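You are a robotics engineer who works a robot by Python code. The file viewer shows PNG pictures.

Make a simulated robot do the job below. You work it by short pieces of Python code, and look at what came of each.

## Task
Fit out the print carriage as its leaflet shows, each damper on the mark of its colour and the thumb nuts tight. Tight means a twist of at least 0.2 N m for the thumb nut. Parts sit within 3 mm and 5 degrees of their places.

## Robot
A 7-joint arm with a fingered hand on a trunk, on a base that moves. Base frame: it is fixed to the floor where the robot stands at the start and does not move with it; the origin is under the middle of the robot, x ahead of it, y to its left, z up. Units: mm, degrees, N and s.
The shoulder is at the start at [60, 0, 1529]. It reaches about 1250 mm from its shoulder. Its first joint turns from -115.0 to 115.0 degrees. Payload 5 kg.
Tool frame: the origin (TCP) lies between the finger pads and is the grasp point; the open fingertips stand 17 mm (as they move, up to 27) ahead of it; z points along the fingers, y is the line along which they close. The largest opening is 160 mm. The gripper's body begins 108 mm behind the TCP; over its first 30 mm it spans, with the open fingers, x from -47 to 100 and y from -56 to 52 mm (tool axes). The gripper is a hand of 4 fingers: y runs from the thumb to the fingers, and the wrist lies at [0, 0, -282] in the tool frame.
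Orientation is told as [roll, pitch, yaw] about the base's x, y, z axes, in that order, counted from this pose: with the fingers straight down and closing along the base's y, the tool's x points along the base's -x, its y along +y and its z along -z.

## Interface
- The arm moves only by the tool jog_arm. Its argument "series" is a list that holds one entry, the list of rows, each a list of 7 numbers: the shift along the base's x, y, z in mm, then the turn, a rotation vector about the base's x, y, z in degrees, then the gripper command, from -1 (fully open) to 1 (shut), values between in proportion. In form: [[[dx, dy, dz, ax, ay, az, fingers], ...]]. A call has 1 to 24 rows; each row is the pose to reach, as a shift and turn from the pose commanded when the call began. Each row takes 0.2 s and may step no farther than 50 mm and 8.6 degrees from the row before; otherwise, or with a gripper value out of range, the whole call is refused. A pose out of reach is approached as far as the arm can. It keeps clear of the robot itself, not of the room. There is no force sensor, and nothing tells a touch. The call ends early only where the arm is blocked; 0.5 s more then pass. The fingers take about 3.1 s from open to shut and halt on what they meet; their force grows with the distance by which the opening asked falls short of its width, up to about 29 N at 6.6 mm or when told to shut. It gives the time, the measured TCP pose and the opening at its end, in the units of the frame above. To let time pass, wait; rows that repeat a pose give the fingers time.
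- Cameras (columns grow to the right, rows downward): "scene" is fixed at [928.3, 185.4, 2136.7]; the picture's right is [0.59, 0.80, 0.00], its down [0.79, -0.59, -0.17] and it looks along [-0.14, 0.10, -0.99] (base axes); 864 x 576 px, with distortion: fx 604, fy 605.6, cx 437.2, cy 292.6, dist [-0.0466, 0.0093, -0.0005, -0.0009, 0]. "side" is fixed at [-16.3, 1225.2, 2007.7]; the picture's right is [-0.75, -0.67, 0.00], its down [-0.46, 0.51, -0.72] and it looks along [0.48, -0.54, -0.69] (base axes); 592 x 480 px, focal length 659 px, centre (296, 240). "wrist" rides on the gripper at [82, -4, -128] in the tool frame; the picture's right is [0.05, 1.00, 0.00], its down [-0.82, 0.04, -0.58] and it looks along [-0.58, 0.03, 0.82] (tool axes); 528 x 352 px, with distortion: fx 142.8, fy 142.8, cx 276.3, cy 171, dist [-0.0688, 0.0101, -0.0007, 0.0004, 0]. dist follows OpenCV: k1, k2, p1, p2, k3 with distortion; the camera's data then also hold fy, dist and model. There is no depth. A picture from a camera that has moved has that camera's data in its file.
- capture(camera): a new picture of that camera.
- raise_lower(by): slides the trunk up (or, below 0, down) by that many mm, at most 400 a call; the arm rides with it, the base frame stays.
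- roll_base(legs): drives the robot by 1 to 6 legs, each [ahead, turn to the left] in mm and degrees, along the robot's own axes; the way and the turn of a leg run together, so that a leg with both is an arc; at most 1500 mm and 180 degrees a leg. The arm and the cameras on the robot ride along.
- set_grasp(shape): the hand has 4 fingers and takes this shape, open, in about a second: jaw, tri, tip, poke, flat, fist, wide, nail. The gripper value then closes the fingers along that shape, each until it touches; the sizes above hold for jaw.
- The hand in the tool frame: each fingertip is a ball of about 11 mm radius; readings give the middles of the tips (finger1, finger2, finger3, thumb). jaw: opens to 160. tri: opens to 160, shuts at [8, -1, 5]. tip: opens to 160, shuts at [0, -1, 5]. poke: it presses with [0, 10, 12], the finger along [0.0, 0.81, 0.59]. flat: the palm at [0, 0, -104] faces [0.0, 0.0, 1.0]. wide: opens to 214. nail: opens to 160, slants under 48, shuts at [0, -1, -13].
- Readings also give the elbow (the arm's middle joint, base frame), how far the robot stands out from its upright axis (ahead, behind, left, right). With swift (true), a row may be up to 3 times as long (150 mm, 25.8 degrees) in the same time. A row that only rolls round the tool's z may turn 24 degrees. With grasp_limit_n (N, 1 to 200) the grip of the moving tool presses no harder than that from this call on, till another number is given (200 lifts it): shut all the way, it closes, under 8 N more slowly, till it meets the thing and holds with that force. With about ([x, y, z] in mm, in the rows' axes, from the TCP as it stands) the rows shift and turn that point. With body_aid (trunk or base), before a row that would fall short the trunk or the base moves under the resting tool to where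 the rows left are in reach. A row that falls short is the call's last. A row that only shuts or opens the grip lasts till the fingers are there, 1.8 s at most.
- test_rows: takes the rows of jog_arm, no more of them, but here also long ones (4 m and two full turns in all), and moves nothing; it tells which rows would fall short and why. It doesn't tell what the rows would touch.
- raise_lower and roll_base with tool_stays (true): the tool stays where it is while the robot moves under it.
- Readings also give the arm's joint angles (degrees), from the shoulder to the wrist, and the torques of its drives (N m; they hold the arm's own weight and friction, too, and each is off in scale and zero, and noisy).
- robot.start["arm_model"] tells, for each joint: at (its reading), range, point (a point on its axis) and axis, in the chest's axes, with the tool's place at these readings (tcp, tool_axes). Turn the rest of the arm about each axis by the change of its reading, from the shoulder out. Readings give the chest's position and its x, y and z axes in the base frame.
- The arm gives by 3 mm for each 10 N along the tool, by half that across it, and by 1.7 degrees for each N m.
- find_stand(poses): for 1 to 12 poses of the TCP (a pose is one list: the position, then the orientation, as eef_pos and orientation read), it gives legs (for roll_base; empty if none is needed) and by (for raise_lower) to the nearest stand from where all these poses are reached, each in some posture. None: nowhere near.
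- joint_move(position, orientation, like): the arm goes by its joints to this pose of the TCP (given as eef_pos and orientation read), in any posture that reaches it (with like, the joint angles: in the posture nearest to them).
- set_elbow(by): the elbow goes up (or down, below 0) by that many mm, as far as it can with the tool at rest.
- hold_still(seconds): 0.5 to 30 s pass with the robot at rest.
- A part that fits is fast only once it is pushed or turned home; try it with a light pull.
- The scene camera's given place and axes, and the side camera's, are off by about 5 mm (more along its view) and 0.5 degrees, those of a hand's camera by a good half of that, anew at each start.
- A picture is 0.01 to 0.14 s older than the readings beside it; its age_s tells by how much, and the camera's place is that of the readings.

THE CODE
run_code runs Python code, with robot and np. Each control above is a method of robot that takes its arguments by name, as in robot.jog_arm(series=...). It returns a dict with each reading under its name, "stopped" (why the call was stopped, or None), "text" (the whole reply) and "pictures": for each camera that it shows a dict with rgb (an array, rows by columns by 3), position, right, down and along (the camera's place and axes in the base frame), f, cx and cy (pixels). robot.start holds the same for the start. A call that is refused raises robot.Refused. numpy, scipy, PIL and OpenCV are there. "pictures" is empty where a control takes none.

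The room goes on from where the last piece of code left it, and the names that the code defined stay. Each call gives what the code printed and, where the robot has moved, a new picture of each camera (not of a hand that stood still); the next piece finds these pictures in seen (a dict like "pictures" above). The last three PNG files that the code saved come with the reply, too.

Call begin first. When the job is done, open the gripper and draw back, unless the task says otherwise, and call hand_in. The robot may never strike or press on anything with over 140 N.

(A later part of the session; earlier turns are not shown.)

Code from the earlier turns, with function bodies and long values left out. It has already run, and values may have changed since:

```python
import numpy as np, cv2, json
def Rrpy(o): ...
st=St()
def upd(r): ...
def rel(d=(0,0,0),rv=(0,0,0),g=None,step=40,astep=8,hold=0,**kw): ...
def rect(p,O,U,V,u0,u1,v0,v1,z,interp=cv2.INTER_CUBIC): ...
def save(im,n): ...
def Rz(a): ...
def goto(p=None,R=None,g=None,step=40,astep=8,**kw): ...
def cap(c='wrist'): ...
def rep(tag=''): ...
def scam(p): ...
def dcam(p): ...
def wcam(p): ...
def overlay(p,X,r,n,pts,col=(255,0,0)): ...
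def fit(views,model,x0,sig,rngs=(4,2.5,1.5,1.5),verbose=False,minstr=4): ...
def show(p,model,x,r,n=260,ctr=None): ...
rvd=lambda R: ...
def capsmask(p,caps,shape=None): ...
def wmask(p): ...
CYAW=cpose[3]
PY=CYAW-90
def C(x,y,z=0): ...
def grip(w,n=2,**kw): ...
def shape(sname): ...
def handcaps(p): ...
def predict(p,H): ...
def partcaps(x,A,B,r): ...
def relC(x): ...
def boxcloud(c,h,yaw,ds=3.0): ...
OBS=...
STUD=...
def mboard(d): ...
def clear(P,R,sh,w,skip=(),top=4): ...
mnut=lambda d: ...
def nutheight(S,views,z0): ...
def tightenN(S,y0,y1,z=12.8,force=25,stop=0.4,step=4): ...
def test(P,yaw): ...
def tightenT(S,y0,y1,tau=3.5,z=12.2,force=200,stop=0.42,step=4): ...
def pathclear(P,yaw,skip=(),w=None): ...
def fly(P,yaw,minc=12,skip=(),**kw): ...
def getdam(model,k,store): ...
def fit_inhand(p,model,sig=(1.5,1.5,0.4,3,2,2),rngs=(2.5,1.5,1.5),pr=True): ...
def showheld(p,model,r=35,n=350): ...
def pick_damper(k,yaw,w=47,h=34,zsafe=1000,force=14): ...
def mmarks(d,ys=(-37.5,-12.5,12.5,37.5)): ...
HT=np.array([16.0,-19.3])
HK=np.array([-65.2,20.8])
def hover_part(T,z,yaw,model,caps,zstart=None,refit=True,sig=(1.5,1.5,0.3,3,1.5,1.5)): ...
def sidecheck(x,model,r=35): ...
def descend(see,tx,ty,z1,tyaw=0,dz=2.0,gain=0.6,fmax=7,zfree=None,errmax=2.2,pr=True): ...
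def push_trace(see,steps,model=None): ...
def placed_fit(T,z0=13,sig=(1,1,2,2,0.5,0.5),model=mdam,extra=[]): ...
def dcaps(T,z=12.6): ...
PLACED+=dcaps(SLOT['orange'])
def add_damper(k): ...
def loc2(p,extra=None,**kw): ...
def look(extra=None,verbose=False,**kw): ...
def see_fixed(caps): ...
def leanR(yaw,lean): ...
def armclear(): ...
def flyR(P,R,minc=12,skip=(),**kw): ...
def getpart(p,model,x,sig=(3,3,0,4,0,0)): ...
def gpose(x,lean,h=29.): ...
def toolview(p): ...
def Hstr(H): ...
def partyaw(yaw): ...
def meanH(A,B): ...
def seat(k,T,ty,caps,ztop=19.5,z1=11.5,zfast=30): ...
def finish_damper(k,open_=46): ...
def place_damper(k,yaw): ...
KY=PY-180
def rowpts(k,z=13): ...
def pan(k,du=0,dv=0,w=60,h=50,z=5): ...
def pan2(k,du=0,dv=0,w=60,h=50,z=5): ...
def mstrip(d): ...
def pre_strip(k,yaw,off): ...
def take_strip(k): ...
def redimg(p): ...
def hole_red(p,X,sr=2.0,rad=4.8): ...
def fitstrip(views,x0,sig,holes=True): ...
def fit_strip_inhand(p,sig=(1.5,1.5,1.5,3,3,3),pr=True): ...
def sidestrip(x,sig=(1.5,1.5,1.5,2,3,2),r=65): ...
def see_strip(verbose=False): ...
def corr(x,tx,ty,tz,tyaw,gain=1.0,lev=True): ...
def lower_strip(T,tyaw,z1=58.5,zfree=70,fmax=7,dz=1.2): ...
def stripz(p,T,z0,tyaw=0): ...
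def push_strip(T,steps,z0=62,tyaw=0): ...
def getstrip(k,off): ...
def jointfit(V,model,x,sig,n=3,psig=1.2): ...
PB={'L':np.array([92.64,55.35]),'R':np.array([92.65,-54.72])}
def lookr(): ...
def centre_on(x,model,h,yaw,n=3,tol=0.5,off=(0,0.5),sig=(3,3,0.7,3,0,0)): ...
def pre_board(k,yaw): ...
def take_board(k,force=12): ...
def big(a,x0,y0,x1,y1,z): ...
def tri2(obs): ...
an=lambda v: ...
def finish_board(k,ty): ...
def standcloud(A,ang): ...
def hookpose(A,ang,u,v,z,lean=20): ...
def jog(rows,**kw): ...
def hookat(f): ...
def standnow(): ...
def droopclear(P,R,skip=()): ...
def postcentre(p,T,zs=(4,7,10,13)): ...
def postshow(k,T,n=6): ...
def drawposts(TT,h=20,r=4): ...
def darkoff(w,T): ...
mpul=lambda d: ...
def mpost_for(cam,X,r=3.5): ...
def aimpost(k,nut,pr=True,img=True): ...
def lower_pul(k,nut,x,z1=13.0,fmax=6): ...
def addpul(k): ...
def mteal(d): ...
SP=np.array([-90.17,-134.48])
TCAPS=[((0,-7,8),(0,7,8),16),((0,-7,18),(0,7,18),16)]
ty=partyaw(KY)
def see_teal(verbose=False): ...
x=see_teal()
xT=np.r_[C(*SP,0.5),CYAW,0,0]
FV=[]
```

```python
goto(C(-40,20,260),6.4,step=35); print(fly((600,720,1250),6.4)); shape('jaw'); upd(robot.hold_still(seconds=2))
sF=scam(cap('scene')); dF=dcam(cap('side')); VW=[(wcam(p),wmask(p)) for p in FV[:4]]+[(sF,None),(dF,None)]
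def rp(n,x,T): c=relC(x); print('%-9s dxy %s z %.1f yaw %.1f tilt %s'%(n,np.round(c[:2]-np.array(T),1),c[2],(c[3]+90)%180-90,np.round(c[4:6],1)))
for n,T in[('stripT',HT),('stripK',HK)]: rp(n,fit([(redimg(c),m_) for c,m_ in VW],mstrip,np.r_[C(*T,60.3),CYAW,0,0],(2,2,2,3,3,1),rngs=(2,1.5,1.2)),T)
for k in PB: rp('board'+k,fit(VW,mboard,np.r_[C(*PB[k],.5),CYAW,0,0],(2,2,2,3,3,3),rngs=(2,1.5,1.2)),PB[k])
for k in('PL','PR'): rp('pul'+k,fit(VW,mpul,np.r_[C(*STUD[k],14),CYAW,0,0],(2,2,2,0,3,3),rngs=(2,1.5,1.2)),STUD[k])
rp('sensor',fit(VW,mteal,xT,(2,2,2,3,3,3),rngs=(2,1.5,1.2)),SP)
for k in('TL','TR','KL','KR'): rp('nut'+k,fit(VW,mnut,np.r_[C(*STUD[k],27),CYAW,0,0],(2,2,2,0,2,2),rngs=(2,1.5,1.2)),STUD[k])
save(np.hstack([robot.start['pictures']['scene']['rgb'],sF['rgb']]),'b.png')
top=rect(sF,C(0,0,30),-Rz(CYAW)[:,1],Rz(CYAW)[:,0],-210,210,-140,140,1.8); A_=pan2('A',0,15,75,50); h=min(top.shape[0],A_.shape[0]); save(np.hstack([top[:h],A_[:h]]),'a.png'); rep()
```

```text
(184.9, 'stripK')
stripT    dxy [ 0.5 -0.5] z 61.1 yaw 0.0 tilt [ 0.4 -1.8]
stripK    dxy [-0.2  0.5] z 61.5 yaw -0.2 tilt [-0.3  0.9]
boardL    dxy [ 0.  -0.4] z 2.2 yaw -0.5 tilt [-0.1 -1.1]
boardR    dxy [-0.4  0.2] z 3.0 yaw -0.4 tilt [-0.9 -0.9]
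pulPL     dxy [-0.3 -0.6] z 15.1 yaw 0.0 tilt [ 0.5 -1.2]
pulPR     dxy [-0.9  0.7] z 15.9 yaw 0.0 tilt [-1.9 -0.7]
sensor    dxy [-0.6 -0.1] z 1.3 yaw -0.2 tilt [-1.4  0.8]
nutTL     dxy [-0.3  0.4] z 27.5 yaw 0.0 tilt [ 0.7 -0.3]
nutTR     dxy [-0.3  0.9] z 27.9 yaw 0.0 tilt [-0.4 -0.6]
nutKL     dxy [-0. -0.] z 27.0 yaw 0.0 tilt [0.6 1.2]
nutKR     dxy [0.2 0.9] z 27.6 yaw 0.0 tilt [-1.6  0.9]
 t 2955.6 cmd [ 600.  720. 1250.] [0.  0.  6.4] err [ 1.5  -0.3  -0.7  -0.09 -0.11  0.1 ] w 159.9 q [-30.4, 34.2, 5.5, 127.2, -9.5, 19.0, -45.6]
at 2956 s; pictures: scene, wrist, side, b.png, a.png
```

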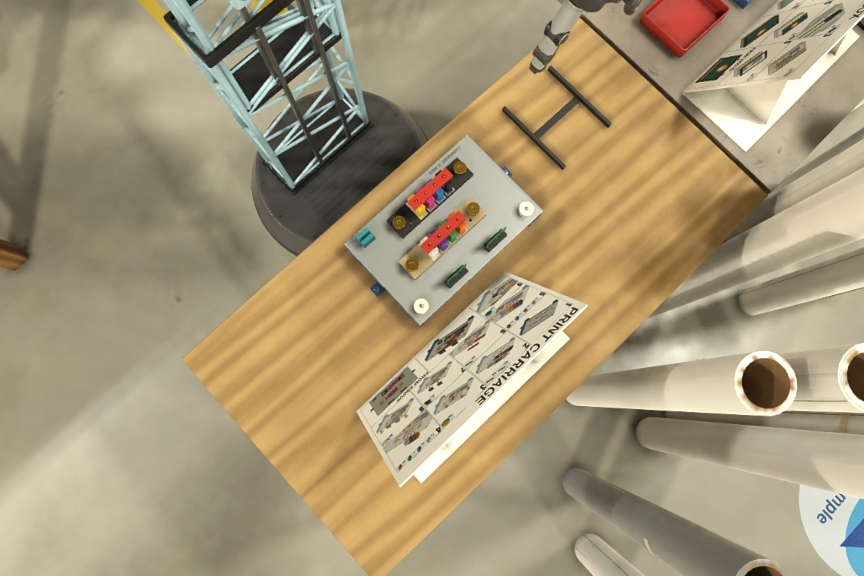

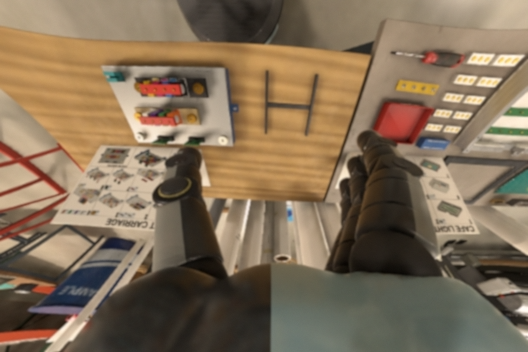

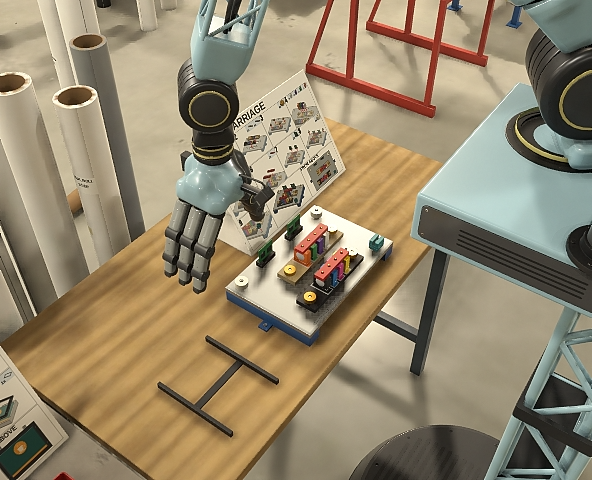

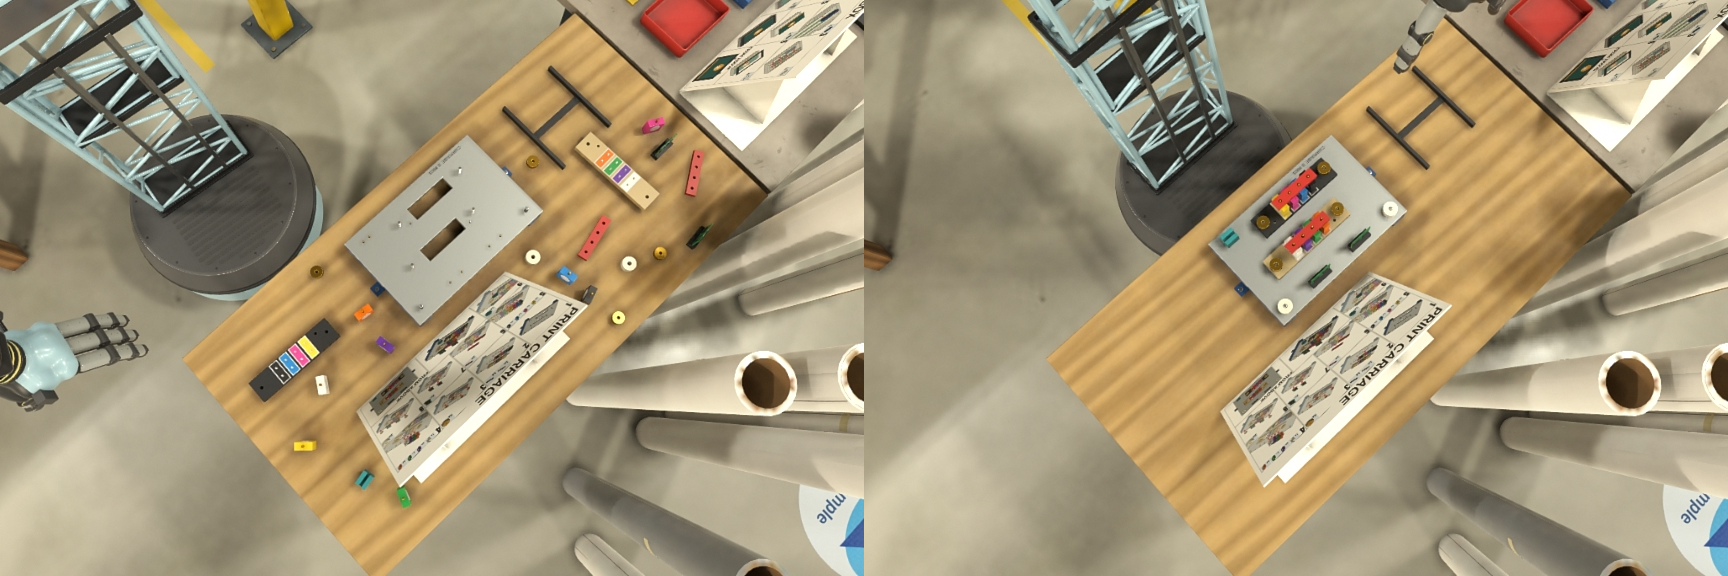

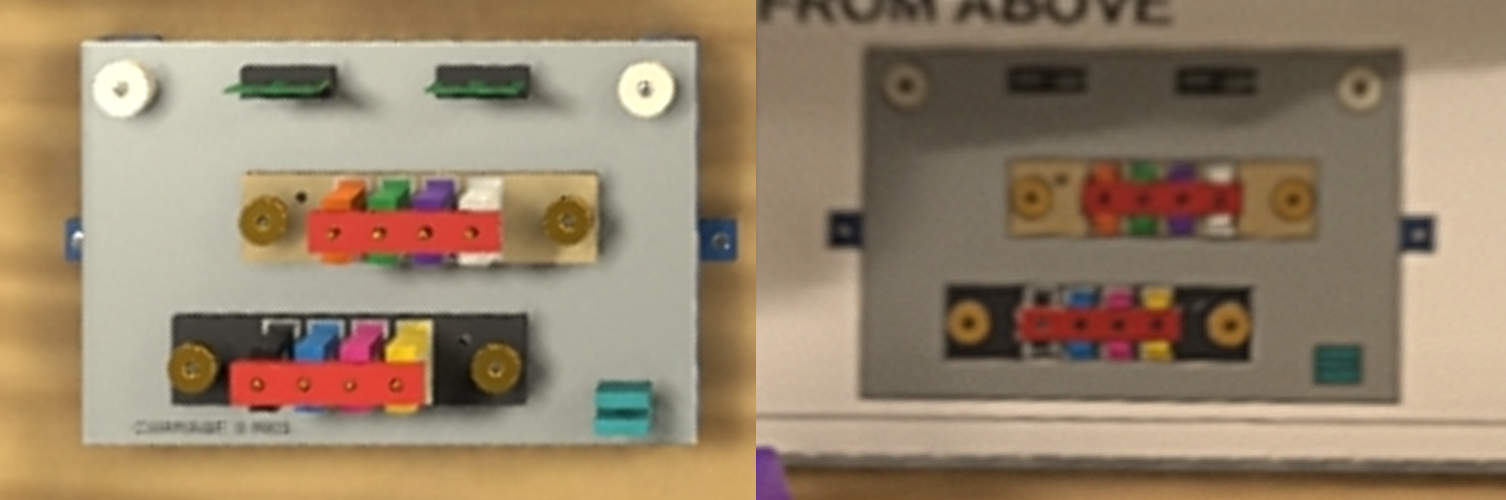

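```python
grip(70,3); BV=[]
print(fly(C(40,230,170),-40))
for P,yw,lean in [((70,150,75),-60,-42),((55,120,85),-35,-35)]:
    R=leanR(yw,lean); t=robot.test_rows(series=[[list(C(*P)-st.cp)+list(rvd(R@st.cR.T))+[st.g]]])['text'].split('\n')[0]; print(t,clear(C(*P),R,'jaw',70))
    if t.startswith('every'): print(flyR(C(*P)+[0,0,40],R,minc=15,step=25)); print(flyR(C(*P),R,minc=15,step=20)); BV.append(look(verbose=True)); rel((0,0,40),step=20)
print(flyR(C(30,100,150),Rrpy([0,0,6.4]),minc=15,step=25)); st.yaw=6.4
for y in(55,-55): print(fly(C(70,y,105),6.4,minc=15)); BV.append(look(verbose=True))
print(fly(C(40,-55,160),6.4))
for k in PB:
    x=fit([(wcam(p),wmask(p)) for p in BV]+[(dF,None)],mboard,np.r_[C(*PB[k],.5),CYAW,0,0],(1,1,2,3,2,2),rngs=(2,1.5,1.2)); rp('board'+k,x,PB[k]); print(st.fitinfo)
xL=np.r_[C(*PB['L'],.5),CYAW,0,0]; xR=np.r_[C(*PB['R'],.5),CYAW,0,0]
save(np.vstack([np.hstack([show(wcam(BV[0]),mboard,xL,45,420),show(wcam(BV[0]),mboard,xR,45,420),show(wcam(BV[1]),mboard,xL,45,420)]),np.hstack([show(dF,mboard,xL,45,420),show(dF,mboard,xR,45,420),show(dF,mpul,np.r_[C(*STUD['PR'],14),0,0,0],30,420)])]),'a.png')
```

```text
(154.0, 'plate')
every row is in reach [(31.9, 'pulPL'), (36.1, 'studPL'), (40.9, 'plate'), (55.7, 'studTL')]
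((68.7, 'studPL'), [(366, 'leaflet'), (476, 'tubes')])
((31.9, 'pulPL'), [(352, 'leaflet'), (476, 'tubes')])
loc [ 0.55  0.07 -2.43  0.04 -0.2   0.23] sd [0.83 1.49 0.37] edges 31 0.04 pts 0 0 | read [ 1.66  0.35 -2.53]
every row is in reach [(38.9, 'pulPL'), (38.9, 'studPL'), (40.9, 'stripT'), (42.6, 'studTL')]
((65.0, 'stripT'), [(368, 'leaflet'), (531, 'tubes')])
((38.9, 'pulPL'), [(351, 'leaflet'), (529, 'tubes')])
loc [ 1.13  0.69 -3.03 -0.01 -0.22  0.12] sd [0.67 1.3  0.18] edges 53 0.06 pts 0 0 | read [ 1.12  0.83 -1.73]
((65.2, 'stripT'), [(286, 'leaflet'), (440, 'tubes')])
(42.0, 'boardL')
loc [-1.3   0.    0.13  0.16 -0.13  0.11] sd [0.46 0.66 0.41] edges 59 0.06 pts 0 0 | read [-0.83 -0.25 -0.13]
(29.2, 'stripT')
loc [-1.14  0.08 -1.62  0.18 -0.37  0.22] sd [0.53 0.82 0.46] edges 62 0.07 pts 0 0 | read [ 0.81 -0.93 -2.73]
(38.5, 'stripT')
boardL    dxy [ 0.5 -0.7] z 1.2 yaw 0.2 tilt [-0.8 -1.8]
[(83, 0.34), (85, 0.29), (70, 0.31), (0, 0), (89, 0.18)]
boardR    dxy [0.2 0.4] z 1.8 yaw -0.7 tilt [-0.8 -2.2]
[(63, 0.52), (0, 0), (72, 0.35), (72, 0.19), (89, 0.22)]
at 2973 s; pictures: scene, wrist, side, a.png
```

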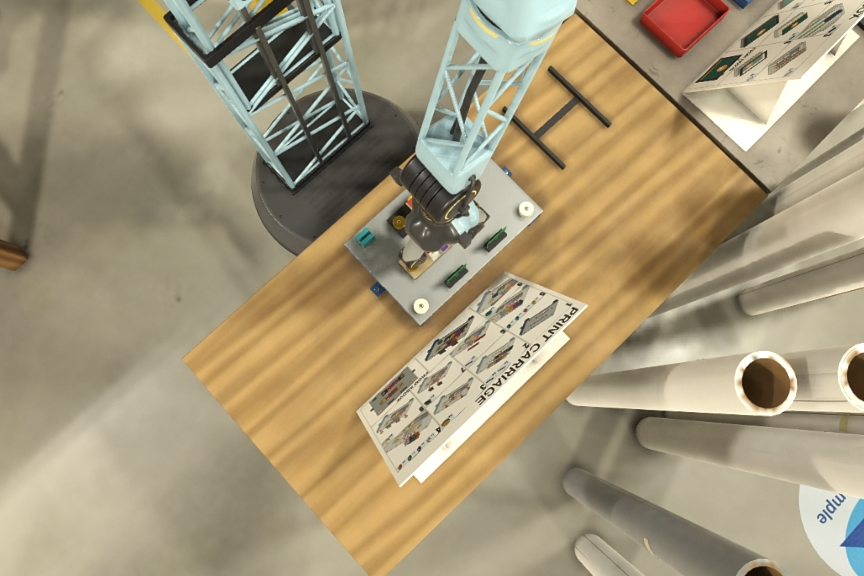

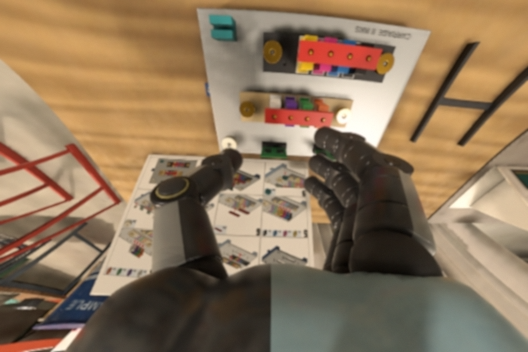

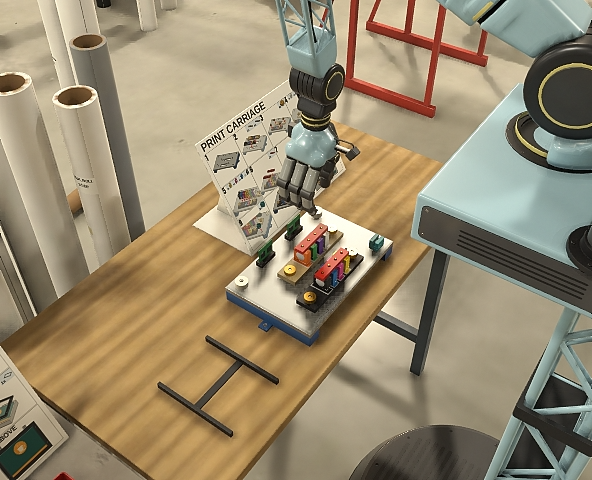

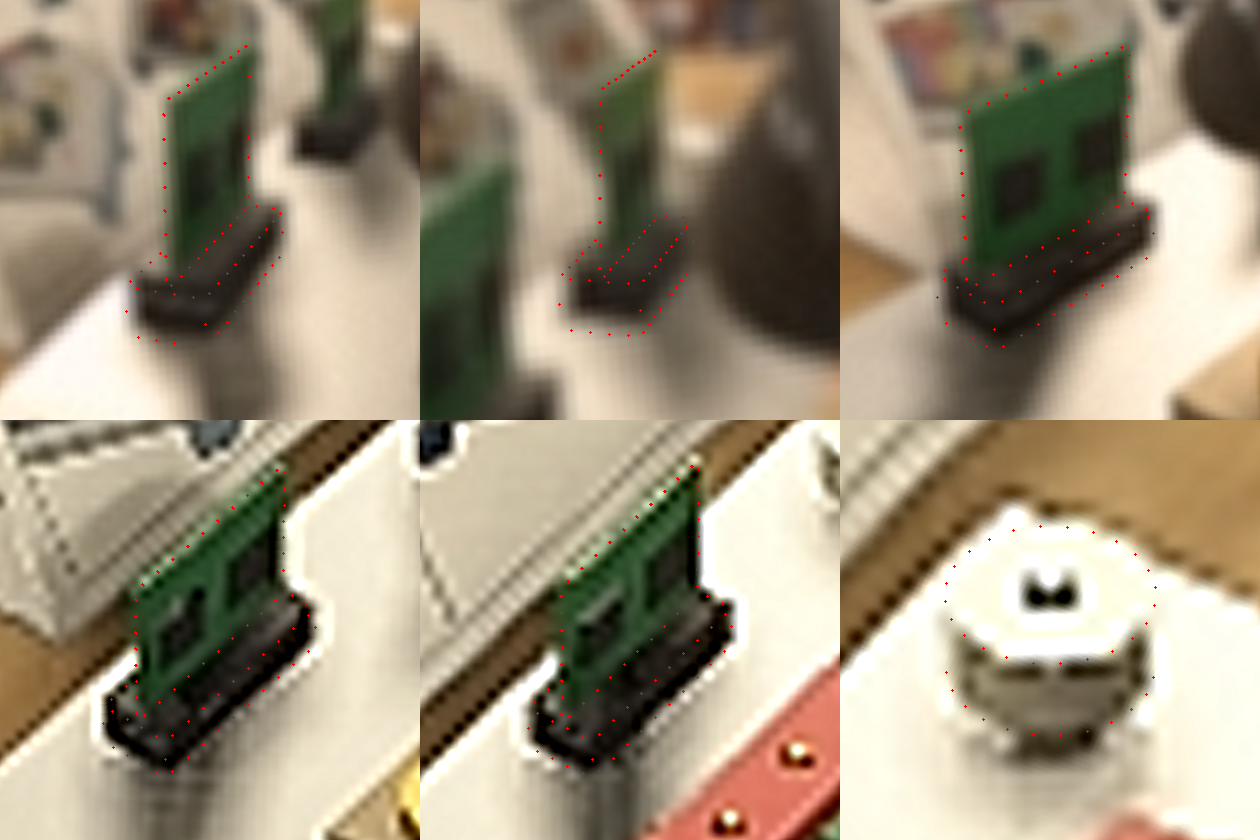

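```python
goto(C(-20,0,280),6.4,step=35); print(fly((560,660,1280),6.4)); jog([[0,0,0,0,0,0,-1]]*4); upd(robot.hold_still(seconds=2)); rep()
```

```text
(205.6, 'd_black')
 t 2980.8 cmd [ 560.  660. 1280.] [0.  0.  6.4] err [ 1.2  -3.   -1.2   0.01 -0.1  -0.1 ] w 160.0 q [-68.6, 33.9, -41.0, 137.0, -125.1, -26.5, 71.5]
at 2981 s; pictures: scene, wrist, side
```

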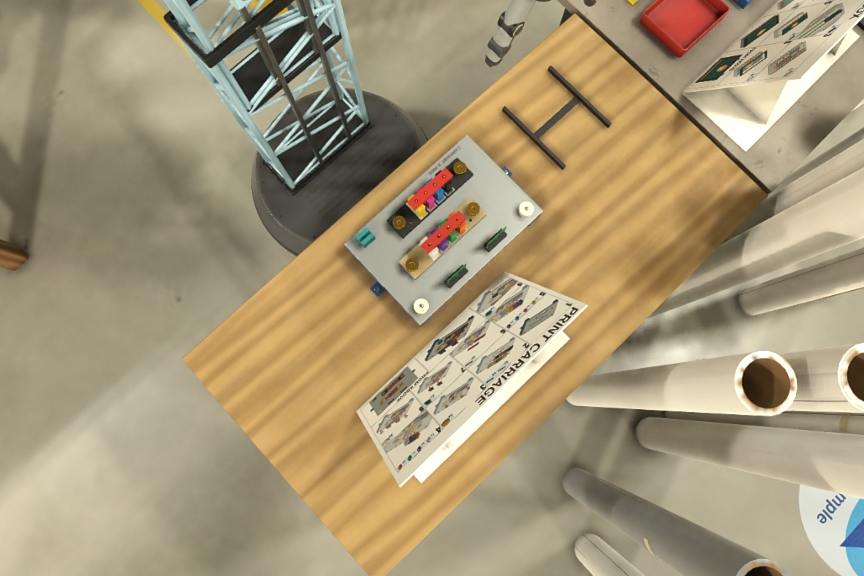

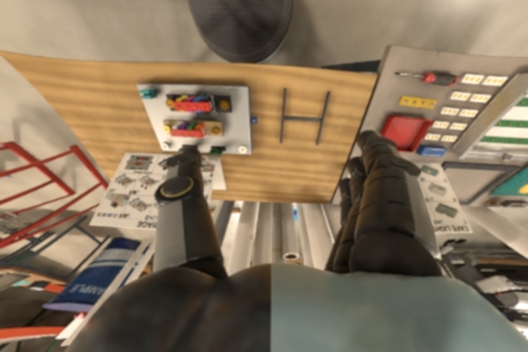

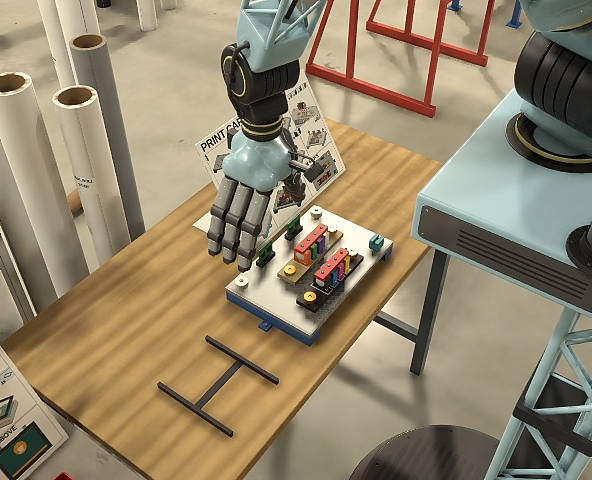

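Request:
hand_in()

```text
Handed in.
```

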